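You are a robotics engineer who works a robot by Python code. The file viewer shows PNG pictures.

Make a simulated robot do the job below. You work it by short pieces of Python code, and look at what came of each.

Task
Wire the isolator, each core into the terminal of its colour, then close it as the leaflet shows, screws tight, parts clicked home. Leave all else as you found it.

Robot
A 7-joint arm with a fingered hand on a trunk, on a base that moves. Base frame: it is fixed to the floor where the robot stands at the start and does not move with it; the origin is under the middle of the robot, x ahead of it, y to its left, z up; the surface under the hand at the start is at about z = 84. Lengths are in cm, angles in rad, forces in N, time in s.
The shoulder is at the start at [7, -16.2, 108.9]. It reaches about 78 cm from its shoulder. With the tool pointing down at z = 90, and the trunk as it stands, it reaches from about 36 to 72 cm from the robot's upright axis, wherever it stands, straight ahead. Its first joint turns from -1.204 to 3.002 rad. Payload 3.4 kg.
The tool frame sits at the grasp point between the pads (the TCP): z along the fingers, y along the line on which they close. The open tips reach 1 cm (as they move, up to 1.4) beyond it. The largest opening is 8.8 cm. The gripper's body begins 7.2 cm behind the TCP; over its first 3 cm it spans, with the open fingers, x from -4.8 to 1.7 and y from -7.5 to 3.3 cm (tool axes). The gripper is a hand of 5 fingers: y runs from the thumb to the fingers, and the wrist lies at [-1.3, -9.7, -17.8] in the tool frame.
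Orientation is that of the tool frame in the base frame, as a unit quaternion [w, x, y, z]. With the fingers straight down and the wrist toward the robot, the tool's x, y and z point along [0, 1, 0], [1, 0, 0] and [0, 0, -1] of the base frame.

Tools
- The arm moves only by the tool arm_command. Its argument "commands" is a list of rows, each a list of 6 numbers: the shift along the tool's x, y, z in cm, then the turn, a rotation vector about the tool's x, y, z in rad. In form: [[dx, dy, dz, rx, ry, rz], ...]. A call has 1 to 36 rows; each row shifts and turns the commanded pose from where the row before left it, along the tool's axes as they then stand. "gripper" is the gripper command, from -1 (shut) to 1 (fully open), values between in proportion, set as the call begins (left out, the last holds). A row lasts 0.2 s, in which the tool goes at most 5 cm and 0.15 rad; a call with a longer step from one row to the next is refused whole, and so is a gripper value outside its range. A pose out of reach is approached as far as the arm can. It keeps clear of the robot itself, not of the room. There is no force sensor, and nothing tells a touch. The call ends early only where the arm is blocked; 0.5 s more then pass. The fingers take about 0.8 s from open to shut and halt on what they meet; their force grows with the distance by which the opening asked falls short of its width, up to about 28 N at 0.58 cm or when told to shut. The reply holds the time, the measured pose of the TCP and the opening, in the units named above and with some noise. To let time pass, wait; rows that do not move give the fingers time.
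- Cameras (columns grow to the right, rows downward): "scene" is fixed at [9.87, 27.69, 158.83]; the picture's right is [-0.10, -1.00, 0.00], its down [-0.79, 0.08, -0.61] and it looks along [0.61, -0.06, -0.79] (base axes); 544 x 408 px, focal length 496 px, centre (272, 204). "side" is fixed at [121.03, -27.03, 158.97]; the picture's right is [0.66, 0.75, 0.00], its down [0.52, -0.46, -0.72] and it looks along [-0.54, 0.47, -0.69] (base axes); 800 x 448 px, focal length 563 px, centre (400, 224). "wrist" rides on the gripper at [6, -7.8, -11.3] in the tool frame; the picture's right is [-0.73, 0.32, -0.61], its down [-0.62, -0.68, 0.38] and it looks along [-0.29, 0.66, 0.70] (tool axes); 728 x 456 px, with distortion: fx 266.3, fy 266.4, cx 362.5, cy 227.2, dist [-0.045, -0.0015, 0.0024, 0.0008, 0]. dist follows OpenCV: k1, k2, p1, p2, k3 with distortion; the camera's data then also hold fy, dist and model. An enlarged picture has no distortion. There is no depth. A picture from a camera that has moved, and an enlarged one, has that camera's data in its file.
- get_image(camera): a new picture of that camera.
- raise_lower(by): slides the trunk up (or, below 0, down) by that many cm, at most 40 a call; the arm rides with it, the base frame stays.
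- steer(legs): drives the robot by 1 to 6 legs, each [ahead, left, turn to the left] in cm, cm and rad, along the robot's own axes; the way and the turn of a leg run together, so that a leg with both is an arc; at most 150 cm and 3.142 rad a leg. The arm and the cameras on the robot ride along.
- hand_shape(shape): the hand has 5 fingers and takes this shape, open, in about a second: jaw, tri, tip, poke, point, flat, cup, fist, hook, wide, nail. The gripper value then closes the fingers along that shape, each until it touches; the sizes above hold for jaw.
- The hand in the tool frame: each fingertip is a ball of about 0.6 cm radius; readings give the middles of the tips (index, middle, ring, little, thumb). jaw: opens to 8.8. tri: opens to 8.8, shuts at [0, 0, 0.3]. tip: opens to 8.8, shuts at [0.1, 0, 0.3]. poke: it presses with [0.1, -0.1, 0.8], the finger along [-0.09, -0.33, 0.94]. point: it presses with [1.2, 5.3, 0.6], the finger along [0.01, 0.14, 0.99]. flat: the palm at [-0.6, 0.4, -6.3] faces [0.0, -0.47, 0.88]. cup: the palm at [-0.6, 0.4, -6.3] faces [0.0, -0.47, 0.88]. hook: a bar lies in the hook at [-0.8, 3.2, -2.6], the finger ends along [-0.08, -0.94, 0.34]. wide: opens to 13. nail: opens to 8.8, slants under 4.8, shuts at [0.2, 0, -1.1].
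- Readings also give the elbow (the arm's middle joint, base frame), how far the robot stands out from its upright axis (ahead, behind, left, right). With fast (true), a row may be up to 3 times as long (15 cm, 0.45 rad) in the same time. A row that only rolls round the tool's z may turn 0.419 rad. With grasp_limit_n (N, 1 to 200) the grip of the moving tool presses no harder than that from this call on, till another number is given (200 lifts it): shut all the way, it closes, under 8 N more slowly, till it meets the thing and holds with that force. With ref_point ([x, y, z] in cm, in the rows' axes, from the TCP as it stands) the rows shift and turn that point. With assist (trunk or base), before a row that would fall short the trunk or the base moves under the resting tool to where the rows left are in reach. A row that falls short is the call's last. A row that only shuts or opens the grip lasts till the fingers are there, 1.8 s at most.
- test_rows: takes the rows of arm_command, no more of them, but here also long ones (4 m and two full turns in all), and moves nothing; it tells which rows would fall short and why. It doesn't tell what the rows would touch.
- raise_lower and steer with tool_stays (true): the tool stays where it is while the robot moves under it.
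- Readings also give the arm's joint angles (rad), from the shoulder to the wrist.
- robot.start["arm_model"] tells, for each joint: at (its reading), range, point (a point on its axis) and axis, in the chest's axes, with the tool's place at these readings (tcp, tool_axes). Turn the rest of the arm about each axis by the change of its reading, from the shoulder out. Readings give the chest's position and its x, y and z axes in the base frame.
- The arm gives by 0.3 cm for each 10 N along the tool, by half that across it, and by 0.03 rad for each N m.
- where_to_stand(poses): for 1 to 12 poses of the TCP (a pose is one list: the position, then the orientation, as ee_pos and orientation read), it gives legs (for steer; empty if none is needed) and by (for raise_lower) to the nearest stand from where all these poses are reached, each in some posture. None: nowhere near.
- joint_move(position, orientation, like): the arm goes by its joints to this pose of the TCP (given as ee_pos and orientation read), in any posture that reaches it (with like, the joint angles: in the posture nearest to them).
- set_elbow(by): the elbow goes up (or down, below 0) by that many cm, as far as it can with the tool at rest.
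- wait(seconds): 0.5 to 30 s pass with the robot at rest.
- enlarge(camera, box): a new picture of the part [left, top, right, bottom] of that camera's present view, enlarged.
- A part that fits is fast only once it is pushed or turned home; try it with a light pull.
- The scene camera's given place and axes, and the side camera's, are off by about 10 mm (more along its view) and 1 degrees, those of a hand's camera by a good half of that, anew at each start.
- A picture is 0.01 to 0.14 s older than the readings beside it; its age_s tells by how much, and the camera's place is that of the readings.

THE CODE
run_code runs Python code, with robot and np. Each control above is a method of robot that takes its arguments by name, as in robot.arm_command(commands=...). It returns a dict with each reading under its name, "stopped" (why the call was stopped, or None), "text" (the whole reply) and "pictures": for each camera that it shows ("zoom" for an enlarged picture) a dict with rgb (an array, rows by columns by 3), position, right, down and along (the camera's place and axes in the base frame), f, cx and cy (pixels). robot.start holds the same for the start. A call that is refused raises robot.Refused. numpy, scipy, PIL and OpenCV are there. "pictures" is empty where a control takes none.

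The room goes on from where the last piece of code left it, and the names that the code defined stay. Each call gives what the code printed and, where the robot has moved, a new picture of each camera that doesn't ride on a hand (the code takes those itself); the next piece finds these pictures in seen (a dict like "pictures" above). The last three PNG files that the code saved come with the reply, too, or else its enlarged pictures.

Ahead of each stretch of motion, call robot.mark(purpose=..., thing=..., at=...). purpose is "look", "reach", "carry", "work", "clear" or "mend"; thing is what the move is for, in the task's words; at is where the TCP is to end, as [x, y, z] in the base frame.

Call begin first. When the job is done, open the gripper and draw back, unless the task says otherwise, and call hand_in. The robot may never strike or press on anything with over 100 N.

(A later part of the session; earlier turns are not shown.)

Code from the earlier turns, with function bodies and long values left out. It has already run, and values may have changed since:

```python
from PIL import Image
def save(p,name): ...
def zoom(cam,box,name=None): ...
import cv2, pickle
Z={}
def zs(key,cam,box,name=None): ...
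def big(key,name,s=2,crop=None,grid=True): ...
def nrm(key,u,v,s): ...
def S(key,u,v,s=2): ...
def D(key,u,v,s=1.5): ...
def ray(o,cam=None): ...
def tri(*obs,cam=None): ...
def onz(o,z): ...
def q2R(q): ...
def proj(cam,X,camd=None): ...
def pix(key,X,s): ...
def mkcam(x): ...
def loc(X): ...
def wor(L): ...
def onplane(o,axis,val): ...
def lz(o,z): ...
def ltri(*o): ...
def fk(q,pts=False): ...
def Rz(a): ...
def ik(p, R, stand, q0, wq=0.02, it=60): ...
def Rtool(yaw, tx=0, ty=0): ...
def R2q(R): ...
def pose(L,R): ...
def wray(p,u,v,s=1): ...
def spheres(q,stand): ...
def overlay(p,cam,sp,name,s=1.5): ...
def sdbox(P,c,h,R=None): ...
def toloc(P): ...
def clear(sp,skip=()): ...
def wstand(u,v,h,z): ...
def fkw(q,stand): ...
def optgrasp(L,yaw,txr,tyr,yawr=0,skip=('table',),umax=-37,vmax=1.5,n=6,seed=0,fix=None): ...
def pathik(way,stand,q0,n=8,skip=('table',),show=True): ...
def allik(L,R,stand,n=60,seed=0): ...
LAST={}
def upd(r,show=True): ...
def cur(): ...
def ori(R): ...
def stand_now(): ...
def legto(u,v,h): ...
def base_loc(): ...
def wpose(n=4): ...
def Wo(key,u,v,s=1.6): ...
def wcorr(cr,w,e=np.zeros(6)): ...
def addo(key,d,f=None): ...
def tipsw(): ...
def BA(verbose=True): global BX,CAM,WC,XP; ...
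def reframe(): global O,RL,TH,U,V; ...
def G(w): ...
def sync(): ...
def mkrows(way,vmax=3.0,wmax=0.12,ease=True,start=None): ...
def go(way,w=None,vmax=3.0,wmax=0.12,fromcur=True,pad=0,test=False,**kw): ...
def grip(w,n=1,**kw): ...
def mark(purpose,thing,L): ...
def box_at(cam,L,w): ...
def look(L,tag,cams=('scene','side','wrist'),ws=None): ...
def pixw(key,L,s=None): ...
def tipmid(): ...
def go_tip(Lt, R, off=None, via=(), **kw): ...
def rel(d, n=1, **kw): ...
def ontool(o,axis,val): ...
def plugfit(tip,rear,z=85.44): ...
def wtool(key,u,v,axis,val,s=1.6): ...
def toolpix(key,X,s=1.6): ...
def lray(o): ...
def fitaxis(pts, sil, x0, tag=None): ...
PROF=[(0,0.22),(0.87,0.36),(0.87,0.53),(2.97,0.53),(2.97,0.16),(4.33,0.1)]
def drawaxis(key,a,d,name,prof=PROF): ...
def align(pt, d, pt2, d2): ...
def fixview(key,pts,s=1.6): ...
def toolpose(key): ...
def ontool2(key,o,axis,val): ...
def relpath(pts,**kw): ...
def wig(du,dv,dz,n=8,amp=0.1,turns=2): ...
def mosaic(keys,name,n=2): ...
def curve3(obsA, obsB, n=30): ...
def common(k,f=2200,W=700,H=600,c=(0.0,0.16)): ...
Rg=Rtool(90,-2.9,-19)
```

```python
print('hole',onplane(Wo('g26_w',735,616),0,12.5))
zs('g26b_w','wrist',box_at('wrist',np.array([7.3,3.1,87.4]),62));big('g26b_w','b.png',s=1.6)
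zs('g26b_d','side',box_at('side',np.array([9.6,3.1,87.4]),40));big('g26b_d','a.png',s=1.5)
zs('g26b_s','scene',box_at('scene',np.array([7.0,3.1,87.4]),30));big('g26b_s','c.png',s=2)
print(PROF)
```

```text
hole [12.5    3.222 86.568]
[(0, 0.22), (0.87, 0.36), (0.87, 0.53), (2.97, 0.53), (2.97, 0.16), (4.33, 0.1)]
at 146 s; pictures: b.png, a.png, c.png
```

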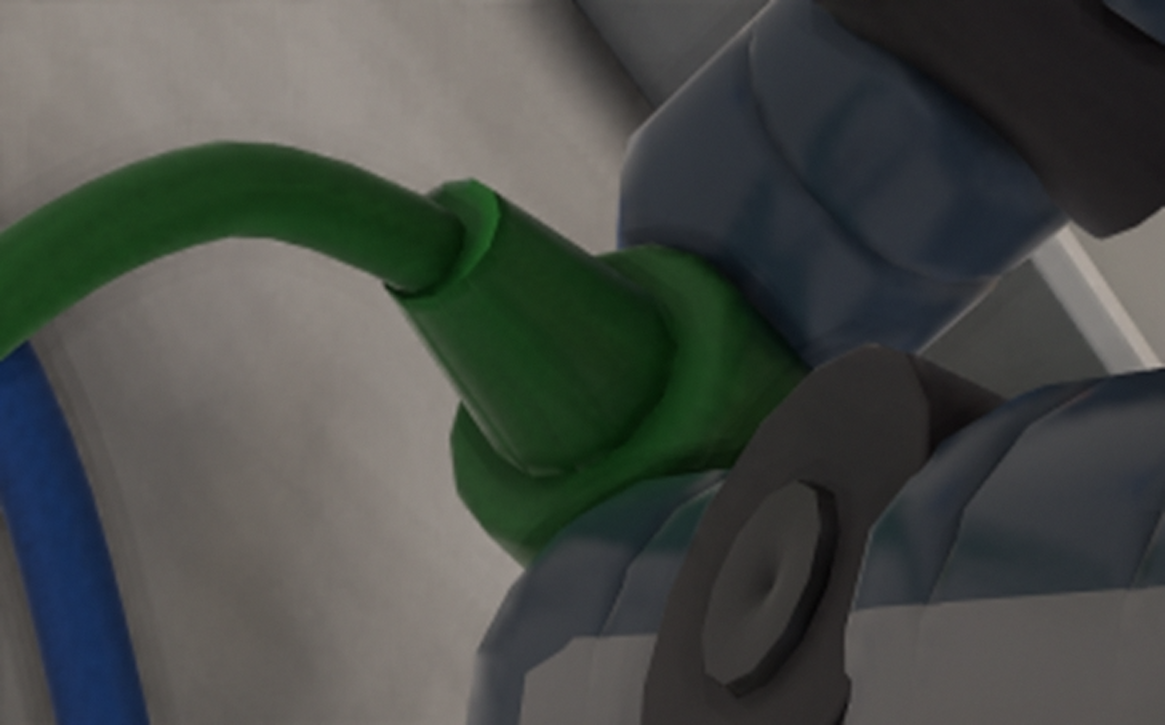

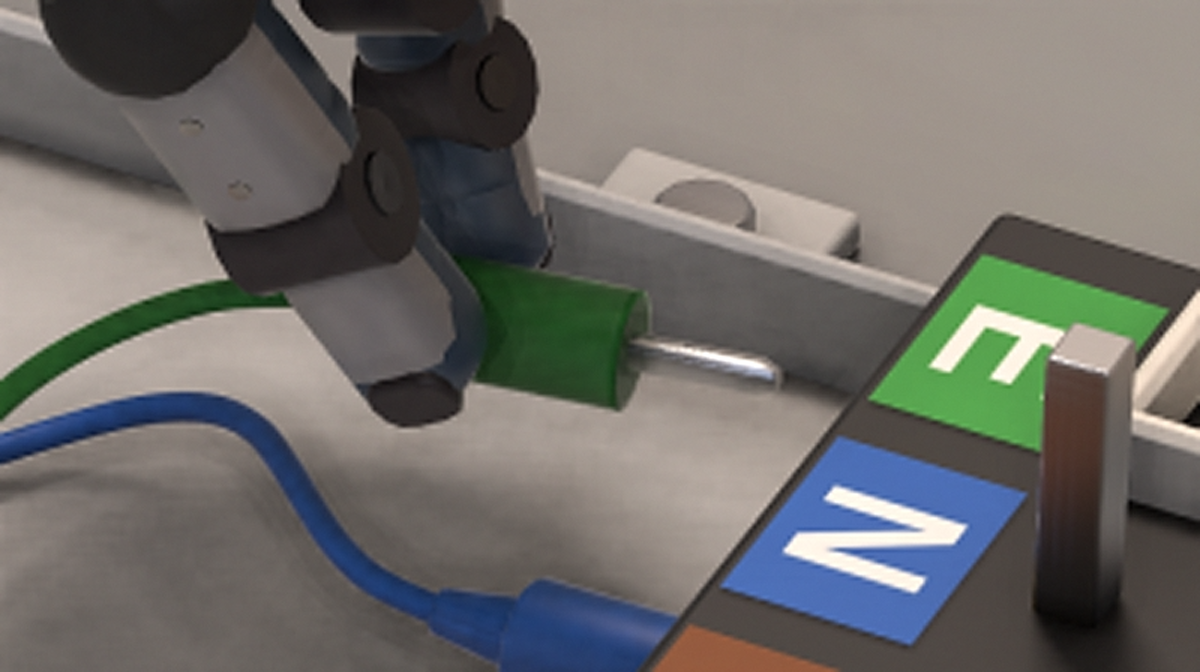

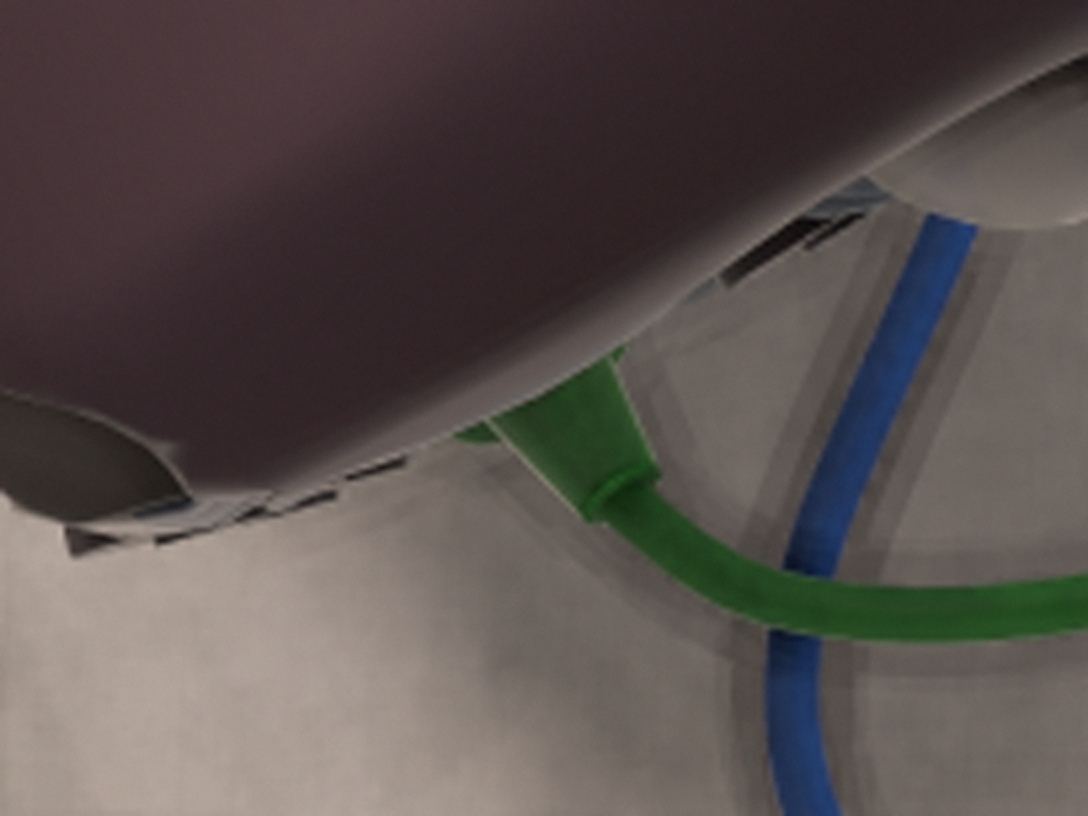

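```python
for n in XP: print(n,loc(XP[n]))
zs('g26c_w','wrist',box_at('wrist',np.array([11.5,1.0,87.2]),230))
im=cv2.resize(np.asarray(Z['g26c_w']['rgb']).astype(np.uint8),None,fx=1.6,fy=1.6,interpolation=cv2.INTER_CUBIC)
for n in XP:
    p=pixw('g26c_w',loc(XP[n]))
    if 0<p[0]<1165 and 0<p[1]<725: cv2.drawMarker(im,tuple(int(x) for x in p),(255,0,0),0,8);cv2.putText(im,str(n),(int(p[0])+5,int(p[1])-5),0,0.4,(255,255,0))
for v in (-3,0,3): cv2.drawMarker(im,tuple(int(x) for x in pixw('g26c_w',np.array([12.5,v,86.62]))),(255,0,255),0,8)
Image.fromarray(im).save('a.png')
```

```text
L_TL [14.463 -1.808 88.797]
L_TR [14.47  -4.186 88.798]
L_BR [12.708 -4.205 88.796]
L_BL [12.709 -1.821 88.798]
N_TL [14.477  1.188 88.801]
N_TR [14.456 -1.171 88.802]
N_BR [12.703 -1.209 88.795]
N_BL [12.695  1.192 88.8  ]
E_BL [12.687  4.157 88.798]
E_BR [12.704  1.783 88.798]
spindle [15.496 -0.026 91.408]
holeL [ 0.001  1.593 85.901]
holeR [-0.001 -1.593 85.904]
gtip [11.647 -4.544 85.43 ]
btip [10.576 -0.308 85.44 ]
rivR [ 7.984 -8.589 84.916]
scr1 [  1.806 -13.583  86.232]
scr2 [  1.822 -16.362  86.254]
y1 [ 35.564 -22.307  91.17 ]
y2 [ 36.498 -28.751  91.174]
y3 [ 28.628 -29.885  91.171]
y4 [ 27.698 -23.449  91.176]
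stud [ 32.051 -25.712  92.176]
cvFR [ 41.849 -42.821  91.054]
drv [ 28.495   4.819 106.852]
red [ 28.106  13.518 103.826]
blk1 [31.748 -0.524 91.247]
blk3 [24.84  -0.47  91.251]
blk3b [24.843 -0.465 84.309]
drvhole [28.371  4.745 91.255]
barh1 [40.072 12.621 85.14 ]
barc1 [41.166 12.002 85.138]
barc2 [39.729 11.368 85.138]
scb1 [  3.475 -12.502  85.336]
scb1b [  3.471 -12.528  84.311]
scb2 [  0.011 -12.505  85.321]
tabR1 [ 9.129 -9.577 84.618]
tabR2 [ 6.811 -9.601 84.62 ]
tabL1 [ 9.132  9.532 84.618]
hE [12.463  2.982 86.648]
hN [12.458 -0.012 86.646]
hL [12.469 -3.001 86.649]
at 146 s; pictures: a.png
```

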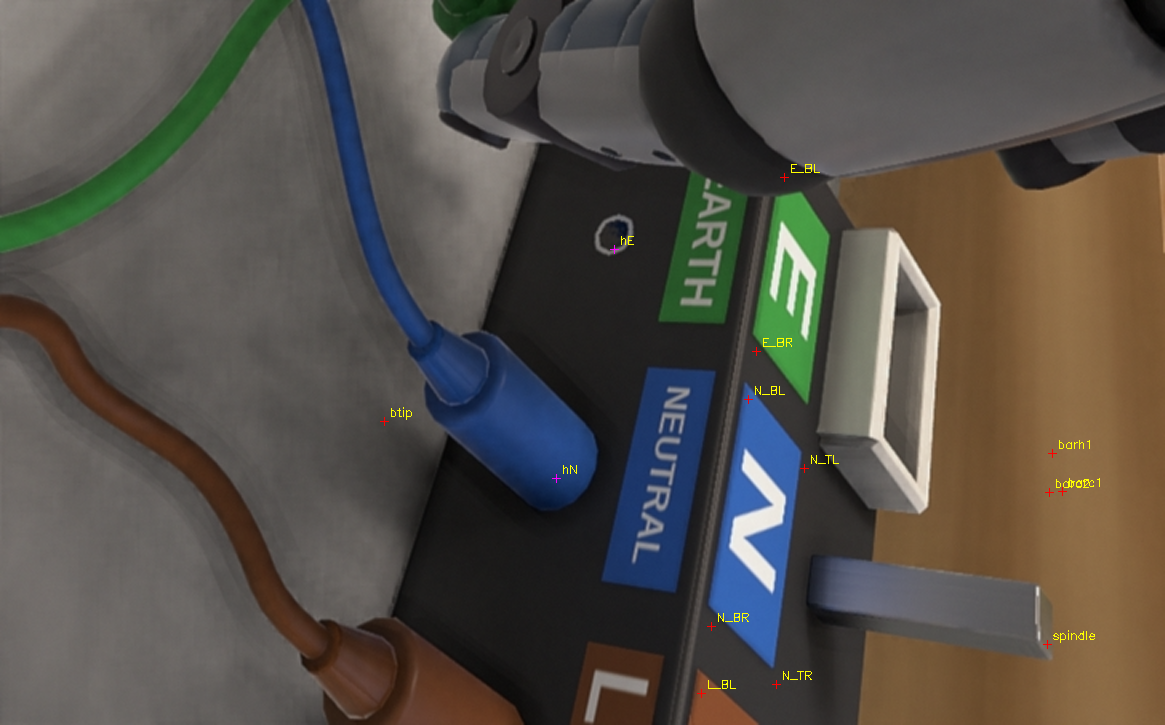

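```python
print([Wo(k,0,0)[0] for k in ['g26_w','g26b_w','g26c_w']])
fixview('g26c_w',[(614,234),(753,335),(745,382),(802,452),(709,607),(773,668),(698,670),(1045,623)])
```

```text
['w@42.71,27.72,96.11', 'w@42.71,27.72,96.11', 'w@42.71,27.72,96.11']
{'hE': (614, 234), 'E_BR': (753, 335), 'N_BL': (745, 382), 'N_TL': (802, 452), 'N_BR': (709, 607), 'N_TR': (773, 668), 'L_BL': (698, 670), 'spindle': (1045, 623)} view fix [ 0.081 -0.126  0.016] res [-0.9  0.5  0.8 -0.5  0.7  0.1 -0.1 -0.1 -0.1 -0.3  0.3 -2.3  0.4  2.1 -1.3  1.2]
at 146 s; pictures: none, as the robot has not moved
```

```python
pts=[(0,Wo('g26b_w',443,237)),(0,S('g26b_s',622,493)),(0.87,Wo('g26b_w',574,367)),(4.33,D('g26b_d',783,378)),(2.97,D('g26b_d',632,350)),(0.6,S('g26b_s',562,400))]
sil=[(0.53,D('g26b_d',500,265)),(0.53,D('g26b_d',620,288)),(0.53,D('g26b_d',490,384)),(0.53,D('g26b_d',605,407)),(0.53,Wo('g26b_w',760,315)),(0.53,Wo('g26b_w',805,365)),(0.53,Wo('g26b_w',500,542)),(0.53,Wo('g26b_w',523,566))]
a,d=fitaxis(pts,sil,np.array([6.6,3.,87.4,0.1,0.]))
drawaxis('g26b_d',a,d,'a.png');drawaxis('g26b_w',a,d,'b.png');drawaxis('g26b_s',a,d,'c.png')
print(ltri(pts[0][1],pts[1][1]))
```

```text
rear [ 6.723  2.941 87.241] tip [10.958  3.823 87.046] yaw,pitch [11.8 -2.6] sd [1.6 1.3] res 0.043
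(array([ 6.71 ,  2.954, 87.281]), np.float64(0.002))
at 146 s; pictures: a.png, b.png, c.png
```

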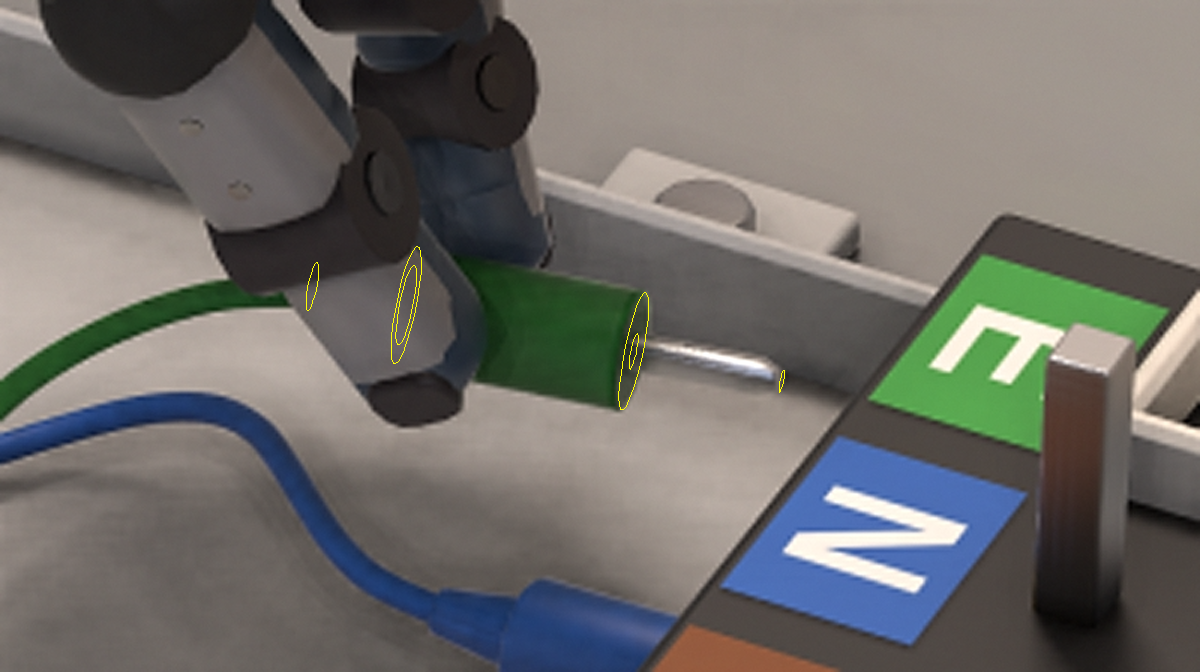

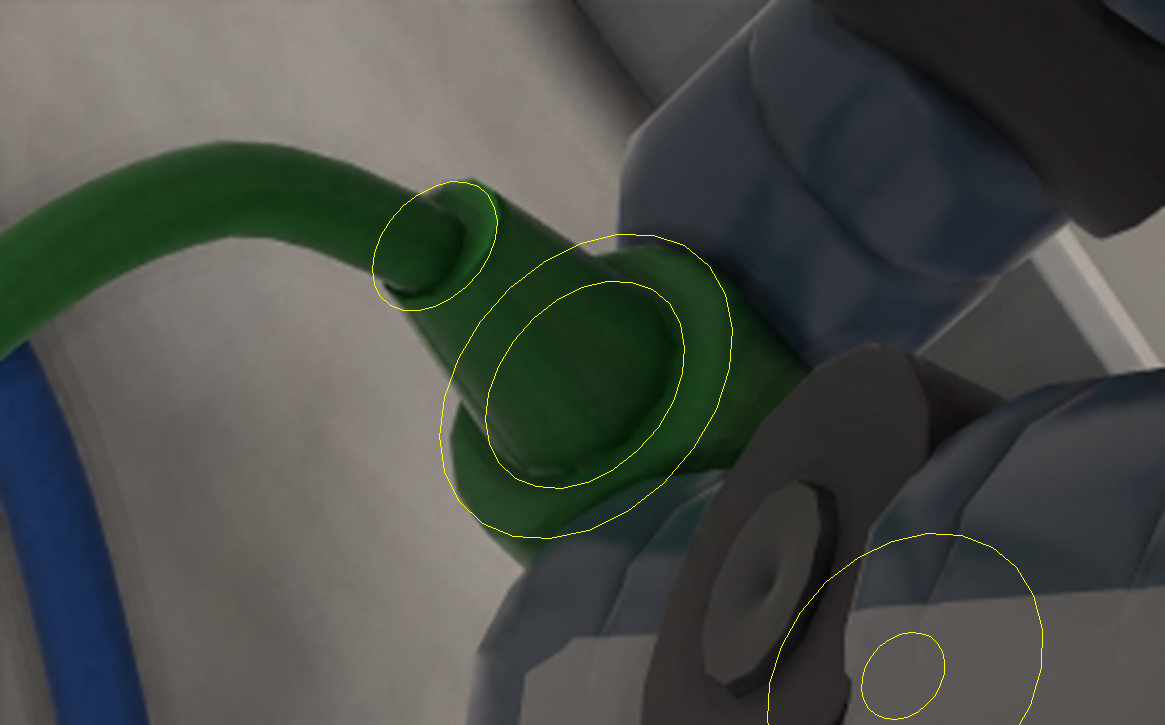

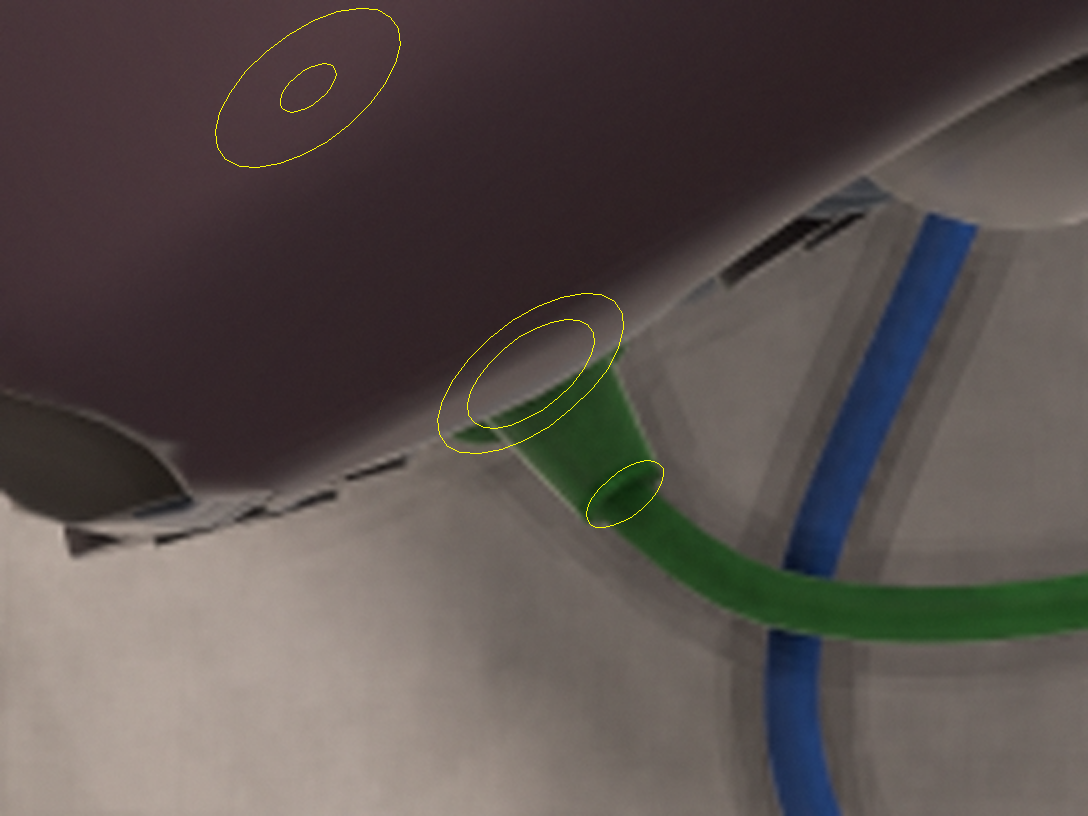

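```python
c,e=lray(D('g26b_d',783,378));tp0=a+4.33*d;t0=(tp0-c)@e
tl=np.array([6.715,2.95,87.27])
for dt in (-0.4,-0.2,0,0.2,0.4):
    tp=c+(t0+dt)*e;dd=(tp-tl);L_=np.linalg.norm(dd);dd/=L_
    p0,p1=pixw('g26b_w',tl),pixw('g26b_w',tl+0.87*dd);p2=pixw('g26b_w',tp)
    s0,s1=pixw('g26b_s',tl),pixw('g26b_s',tl+0.6*dd)
    print(dt,tp,round(L_,2),'yaw',np.degrees(np.arctan2(dd[1],dd[0])).round(1),'pitch',np.degrees(np.arcsin(dd[2])).round(1),'w',p0,p1,np.degrees(np.arctan2(*(p2-p0)[::-1])).round(1),'s',s0,s1,np.degrees(np.arctan2(*(s0-s1)[::-1])).round(1))
print('obs w',np.degrees(np.arctan2(130,131)),'scene',np.degrees(np.arctan2(493-388,622-552)))
```

```text
-0.4 [11.095  3.548 87.304] 4.42 yaw 7.8 pitch 0.4 w [441. 240.] [599. 394.] 44.2 s [623. 493.] [564. 402.] 57.0
-0.2 [11.03   3.695 87.185] 4.38 yaw 9.8 pitch -1.1 w [441. 240.] [595. 386.] 43.4 s [623. 493.] [561. 406.] 54.5
0 [10.965  3.842 87.066] 4.35 yaw 11.9 pitch -2.7 w [441. 240.] [591. 378.] 42.6 s [623. 493.] [558. 410.] 51.9
0.2 [10.9    3.989 86.947] 4.32 yaw 13.9 pitch -4.3 w [441. 240.] [586. 369.] 41.7 s [623. 493.] [554. 414.] 48.9
0.4 [10.834  4.136 86.829] 4.31 yaw 16.1 pitch -5.9 w [441. 240.] [581. 360.] 40.6 s [623. 493.] [551. 419.] 45.8
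obs w 44.780477014740356 scene 56.309932474020215
at 146 s; pictures: none, as the robot has not moved
```

```python
yw,pt_=np.radians(8.6),np.radians(-0.2);dG=np.array([np.cos(yw)*np.cos(pt_),np.sin(yw)*np.cos(pt_),np.sin(pt_)])
tipG=tl+4.35*dG;print(tipG)
Lp,Rp=align(tipG,dG,(12.2,2.99,86.64),(1,0,0));print(Lp,ori(Rp))
go([(Lp+np.array([-0.6,0,0.1]),Rp,0.5),(Lp,Rp,0.3)],vmax=0.5,wmax=0.05)
look(np.array([10.3,3,86.6]),'g27',ws={'side':60,'wrist':200,'scene':60})
```

```text
[11.016  3.6   87.255]
[ 8.905  2.925 87.166] [ 81.1  -2.6 -19. ]
t 148.3 stop None L [ 8.852  3.023 87.173] ori [ 81.5  -2.5 -19.3] grip 0.0 q [ 1.5   0.57 -1.66  1.78  1.23 -0.73 -0.13] elb [ -8. -30. 107.]
at 148 s; pictures: scene, side, a.png, b.png, c.png
```

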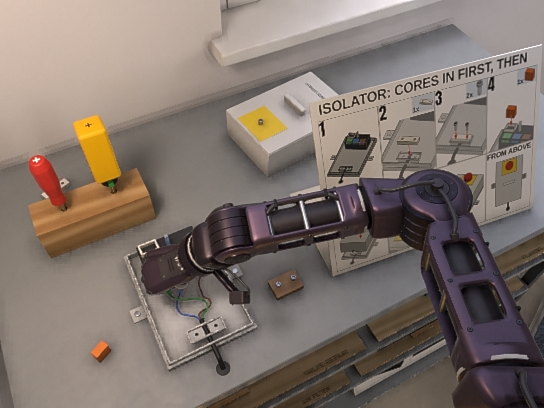

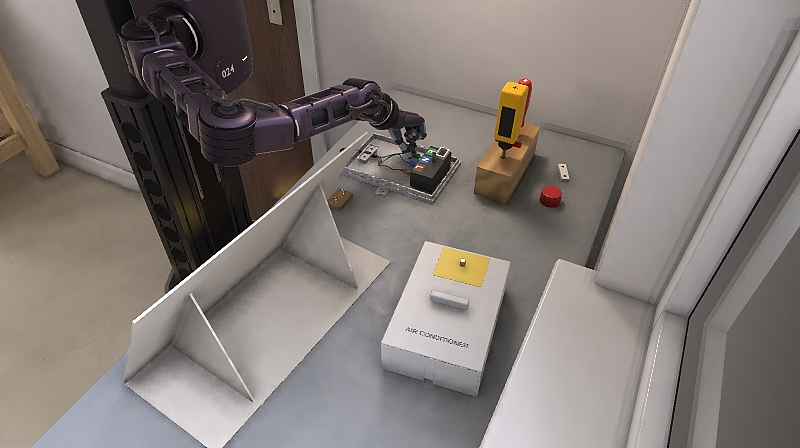

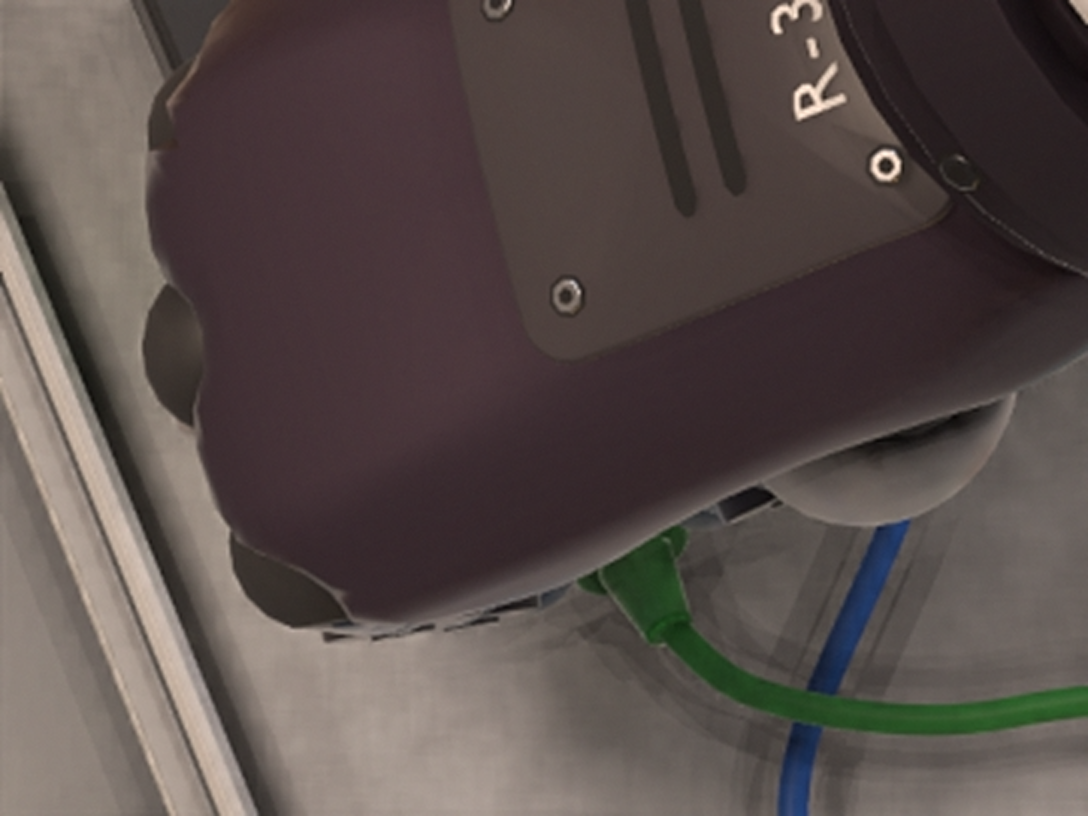

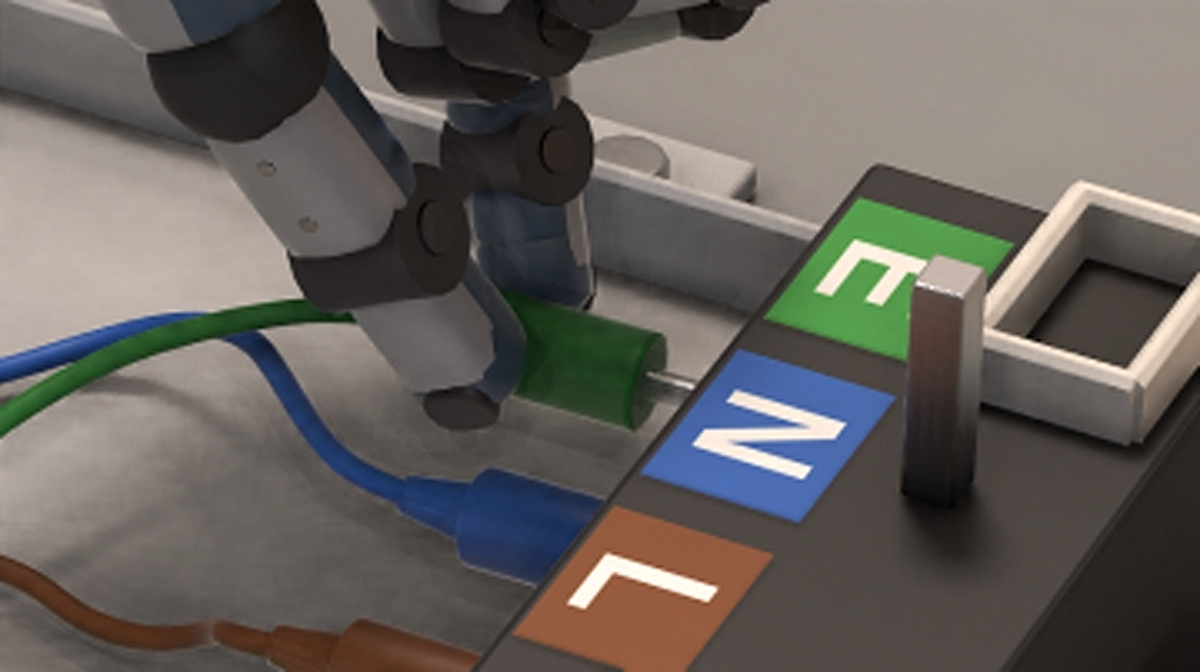

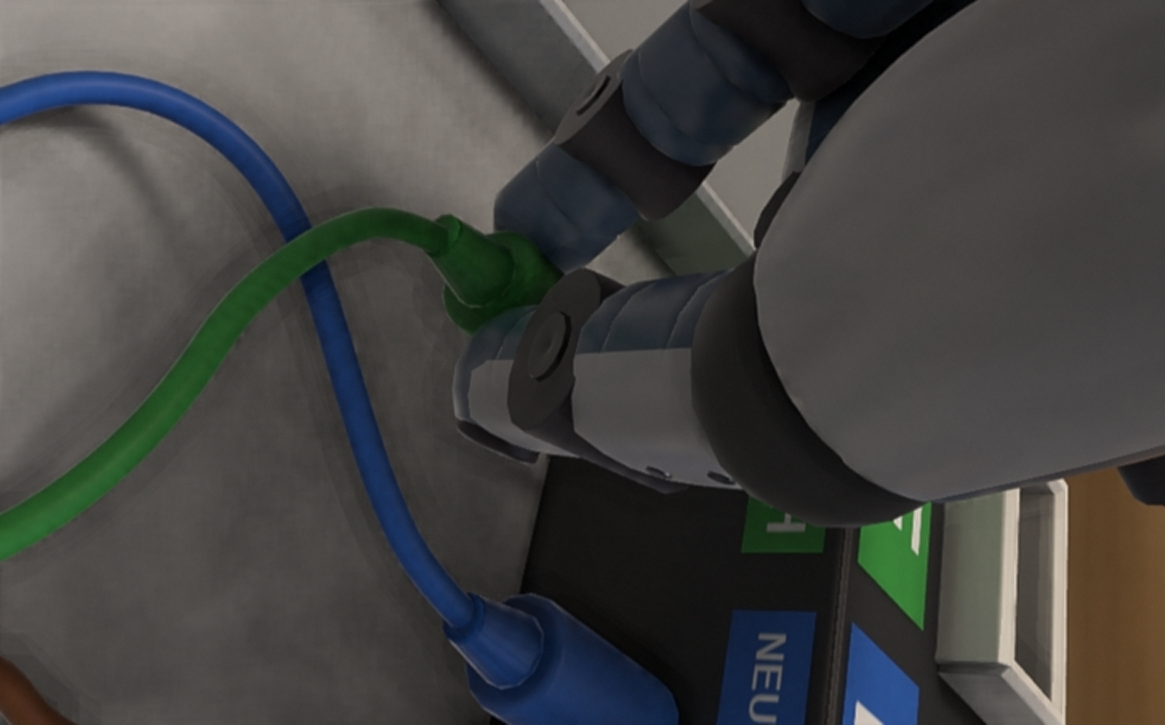

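```python
zs('g27c_w','wrist',box_at('wrist',np.array([11.5,1.0,87.2]),230));big('g27c_w','a.png',s=1.6)
zs('g27b_w','wrist',box_at('wrist',np.array([8.4,3.0,86.7]),62));big('g27b_w','b.png',s=1.6)
zs('g27b_s','scene',box_at('scene',np.array([8.2,3.0,86.7]),24));big('g27b_s','c.png',s=2)
```

```text
at 148 s; pictures: a.png, b.png, c.png
```

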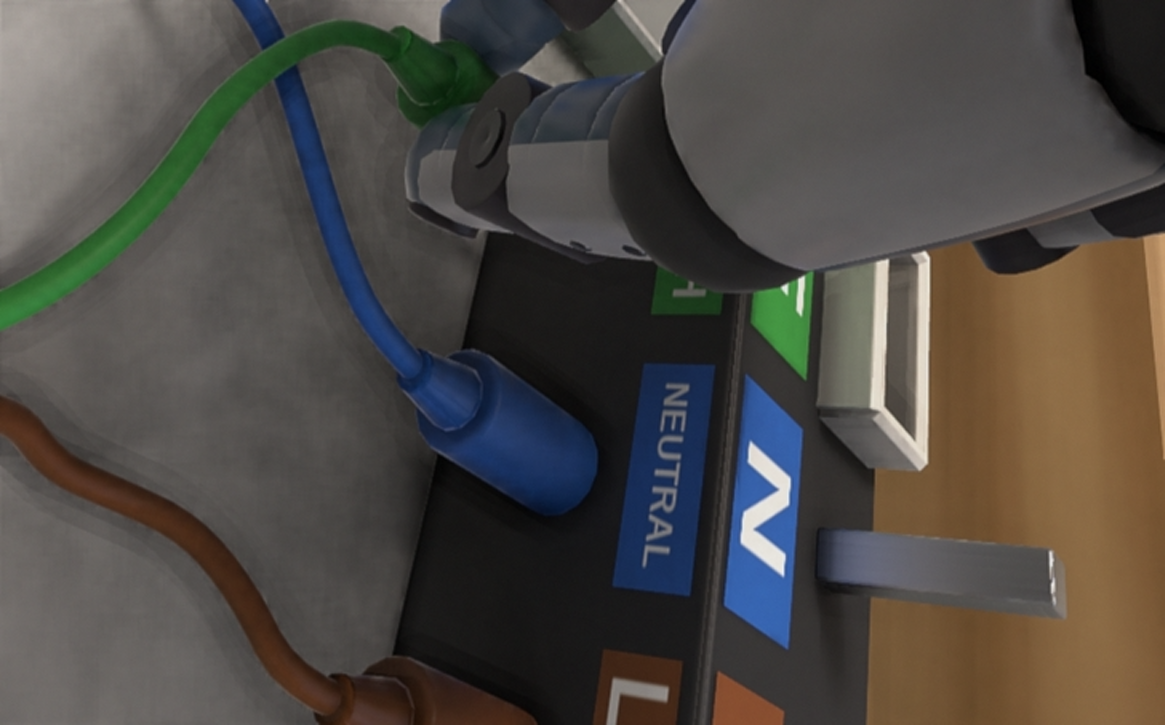

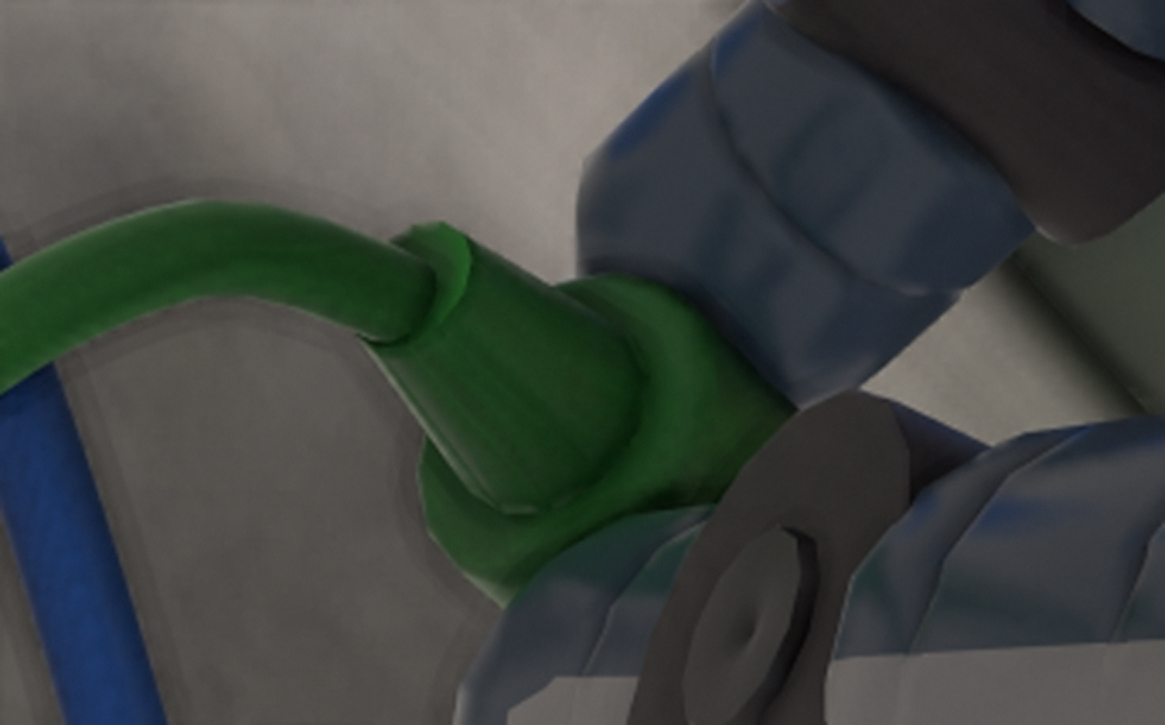

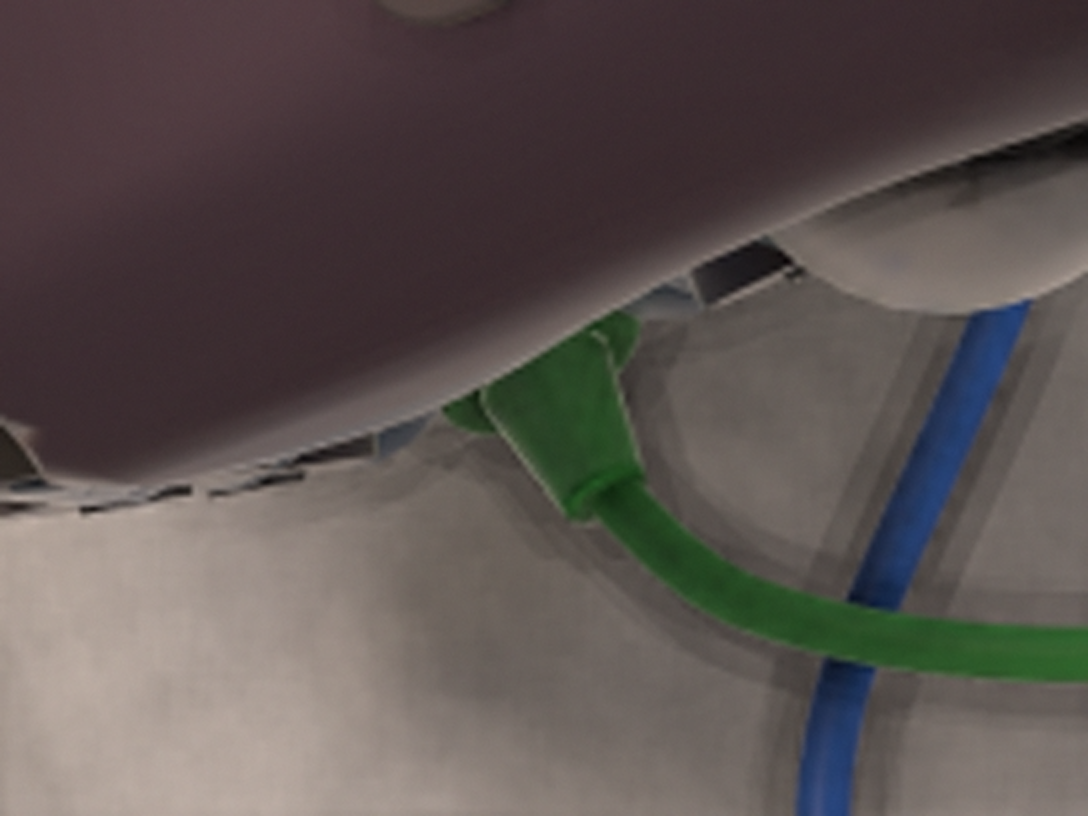

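```python
fixview('g27c_w',[(752,322),(746,375),(803,428),(724,606),(788,648),(718,672),(1058,583)])
tl,e=ltri(Wo('g27b_w',415,282),S('g27b_s',604,494));print('tail',tl,e)
c,e=lray(D('g27_d',647,381))
for v in (2.85,2.95,3.05,3.15,3.25):
    fp=onplane(D('g27_d',647,381),1,v);dd=fp-tl;L_=np.linalg.norm(dd);dd/=L_;tp=tl+4.33*dd
    p0,p2=pixw('g27b_w',tl),pixw('g27b_w',tp);s0,s1=pixw('g27b_s',tl),pixw('g27b_s',tl+0.87*dd)
    print(v,'tip',tp,round(L_,2),'yaw',np.degrees(np.arctan2(dd[1],dd[0])).round(1),'pitch',np.degrees(np.arcsin(dd[2])).round(1),'w',np.degrees(np.arctan2(*(p2-p0)[::-1])).round(1),'s',s1,np.degrees(np.arctan2(*(s0-s1)[::-1])).round(1))
print('obs scene',(np.degrees(np.arctan2(515-400,566-482))+np.degrees(np.arctan2(470-345,641-608)))/2, np.degrees(np.arctan2(494-368,604-542)))
```

```text
{'E_BR': (752, 322), 'N_BL': (746, 375), 'N_TL': (803, 428), 'N_BR': (724, 606), 'N_TR': (788, 648), 'L_BL': (718, 672), 'spindle': (1058, 583)} view fix [ 0.085 -0.074  0.08 ] res [-0.4  0.4  0.4 -1.6  0.1  0.6  0.6  0.1  0.2 -2.1  0.7  1.3 -1.2  1.6]
tail [ 7.863  2.883 86.591] 0.011
2.85 tip [12.192  2.836 86.674] 3.05 yaw -0.6 pitch 1.1 w 43.9 s [544. 350.] 67.1
2.95 tip [12.192  2.98  86.557] 3.0 yaw 1.3 pitch -0.4 w 43.2 s [539. 355.] 64.6
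3.05 tip [12.183  3.127 86.437] 2.97 yaw 3.2 pitch -2.0 w 42.4 s [535. 359.] 62.6
3.15 tip [12.166  3.277 86.314] 2.93 yaw 5.2 pitch -3.7 w 41.6 s [530. 365.] 59.8
3.25 tip [12.14   3.43  86.189] 2.91 yaw 7.3 pitch -5.3 w 40.7 s [525. 370.] 57.1
obs scene 64.53281528707834 63.799885158652664
at 148 s; pictures: none, as the robot has not moved
```

```python
mark('work','green core',(10.9,3,86.9))
relpath([(0.18,0.03,0.06),(0.36,0.03,0.06),(0.54,0.03,0.06),(0.72,0.03,0.06),(0.9,0.03,0.06)])
print(LAST['fingertips'])
look(np.array([10.3,3,86.6]),'g28',ws={'side':60,'wrist':200,'scene':40})
```

```text
t 149.6 stop None L [ 9.679  2.933 87.183] ori [ 81.4  -2.5 -19.2] grip 0.0 q [ 1.5   0.56 -1.66  1.74  1.27 -0.72 -0.18] elb [ -7. -30. 107.]
[[0.06, 0.97, 0.43], [-0.65, -0.34, -4.53], [-2.13, -0.44, -5.06], [-3.03, -0.62, -5.54], [-0.03, -0.78, 0.27]]
at 150 s; pictures: scene, side, a.png, b.png, c.png
```

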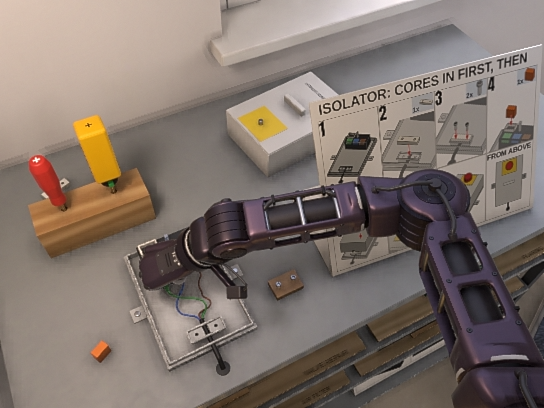

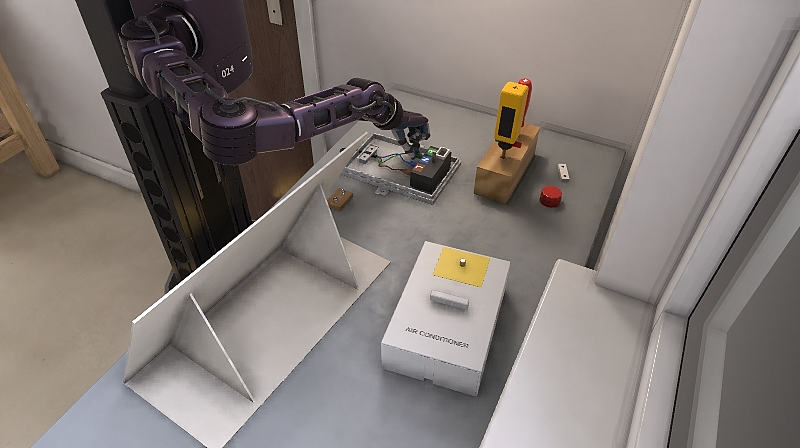

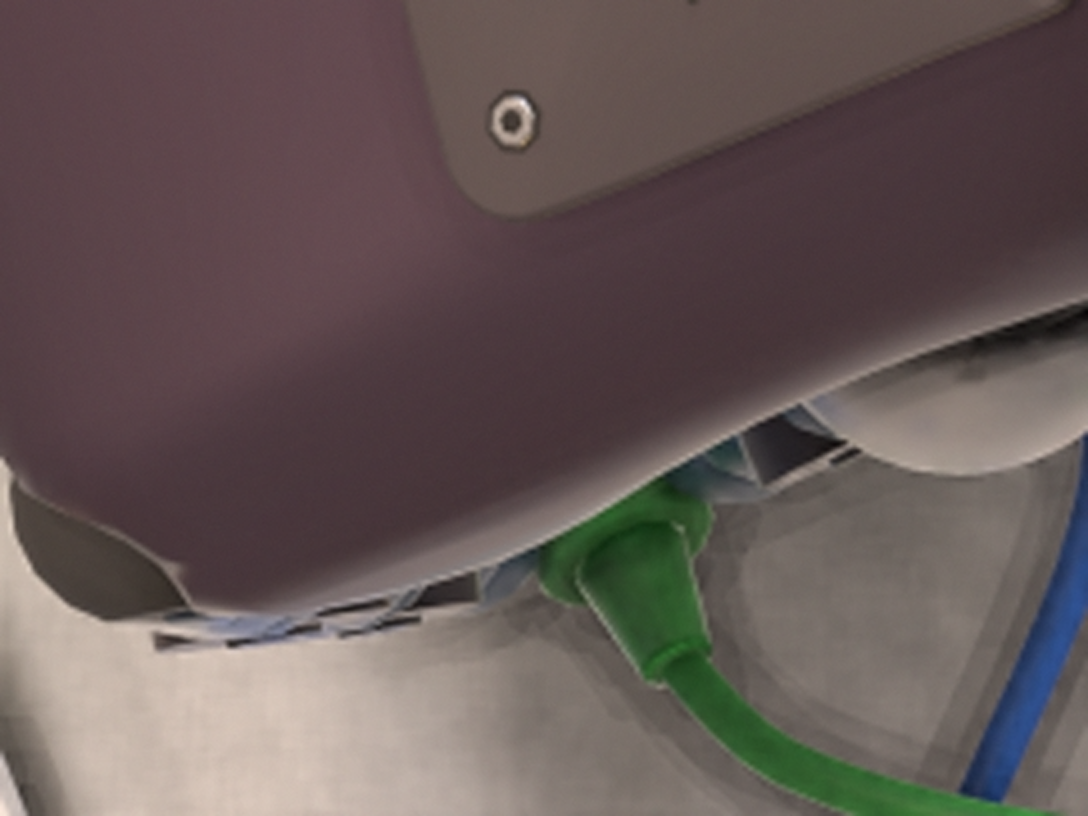

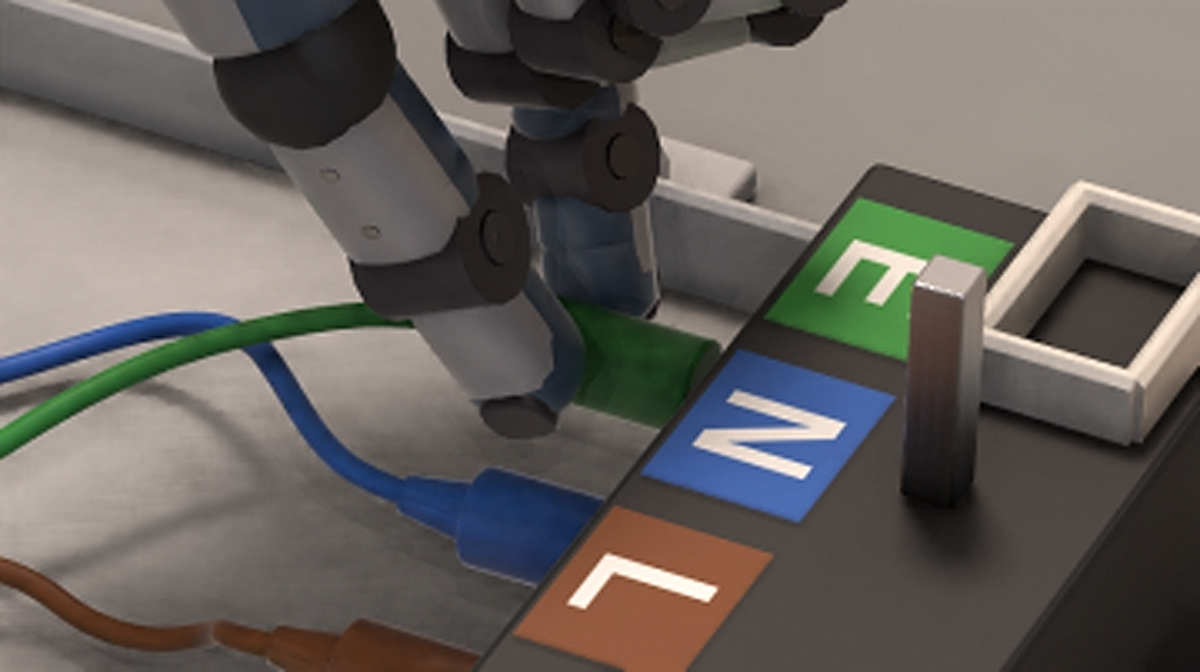

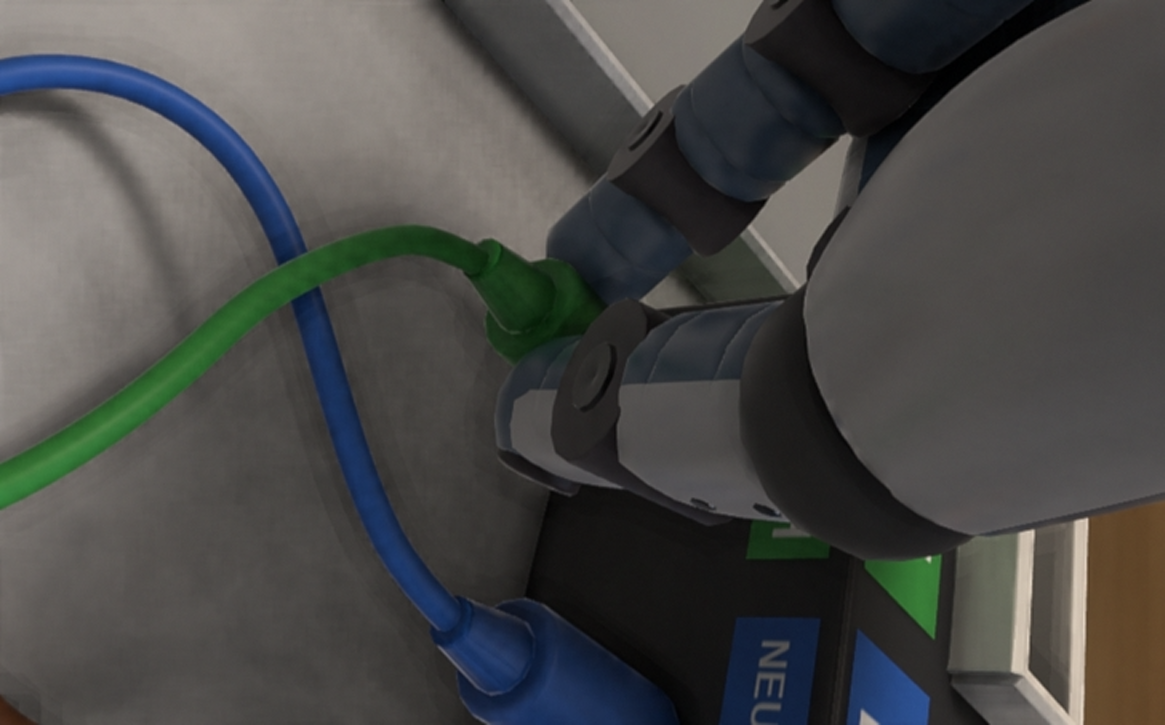

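```python
fixview('g28_w',[(864,562),(858,631),(929,695)])
tl,e=ltri(Wo('g28_w',485,260),S('g28_s',677,661));print('tail',tl,e,'front',onplane(D('g28_d',703,389),1,3.0))
```

```text
{'E_BR': (864, 562), 'N_BL': (858, 631), 'N_TL': (929, 695)} view fix [ 0.079 -0.088  0.052] res [ 0.5  3.2 -0.2 -2.8  0.1  0.3]
tail [ 8.529  2.954 86.69 ] 0.021 front [11.5    3.    86.646]
at 150 s; pictures: none, as the robot has not moved
```

```python
relpath([(0.17,0.02,-0.03),(0.34,0.03,-0.05),(0.5,0.03,-0.05)])
print(LAST['fingertips'])
look(np.array([10.3,3,86.6]),'g29',cams=('scene','wrist'),ws={'side':60,'wrist':200,'scene':40})
```

```text
t 150.7 stop None L [10.38   3.036 87.283] ori [ 81.5  -2.3 -19.4] grip 0.0 q [ 1.5   0.55 -1.66  1.71  1.29 -0.72 -0.21] elb [ -7. -30. 107.]
[[0.2, 0.58, 0.43], [-0.65, -0.34, -4.53], [-2.13, -0.44, -5.06], [-3.03, -0.62, -5.54], [0.05, -0.31, 0.19]]
at 151 s; pictures: scene, side, a.png, b.png
```

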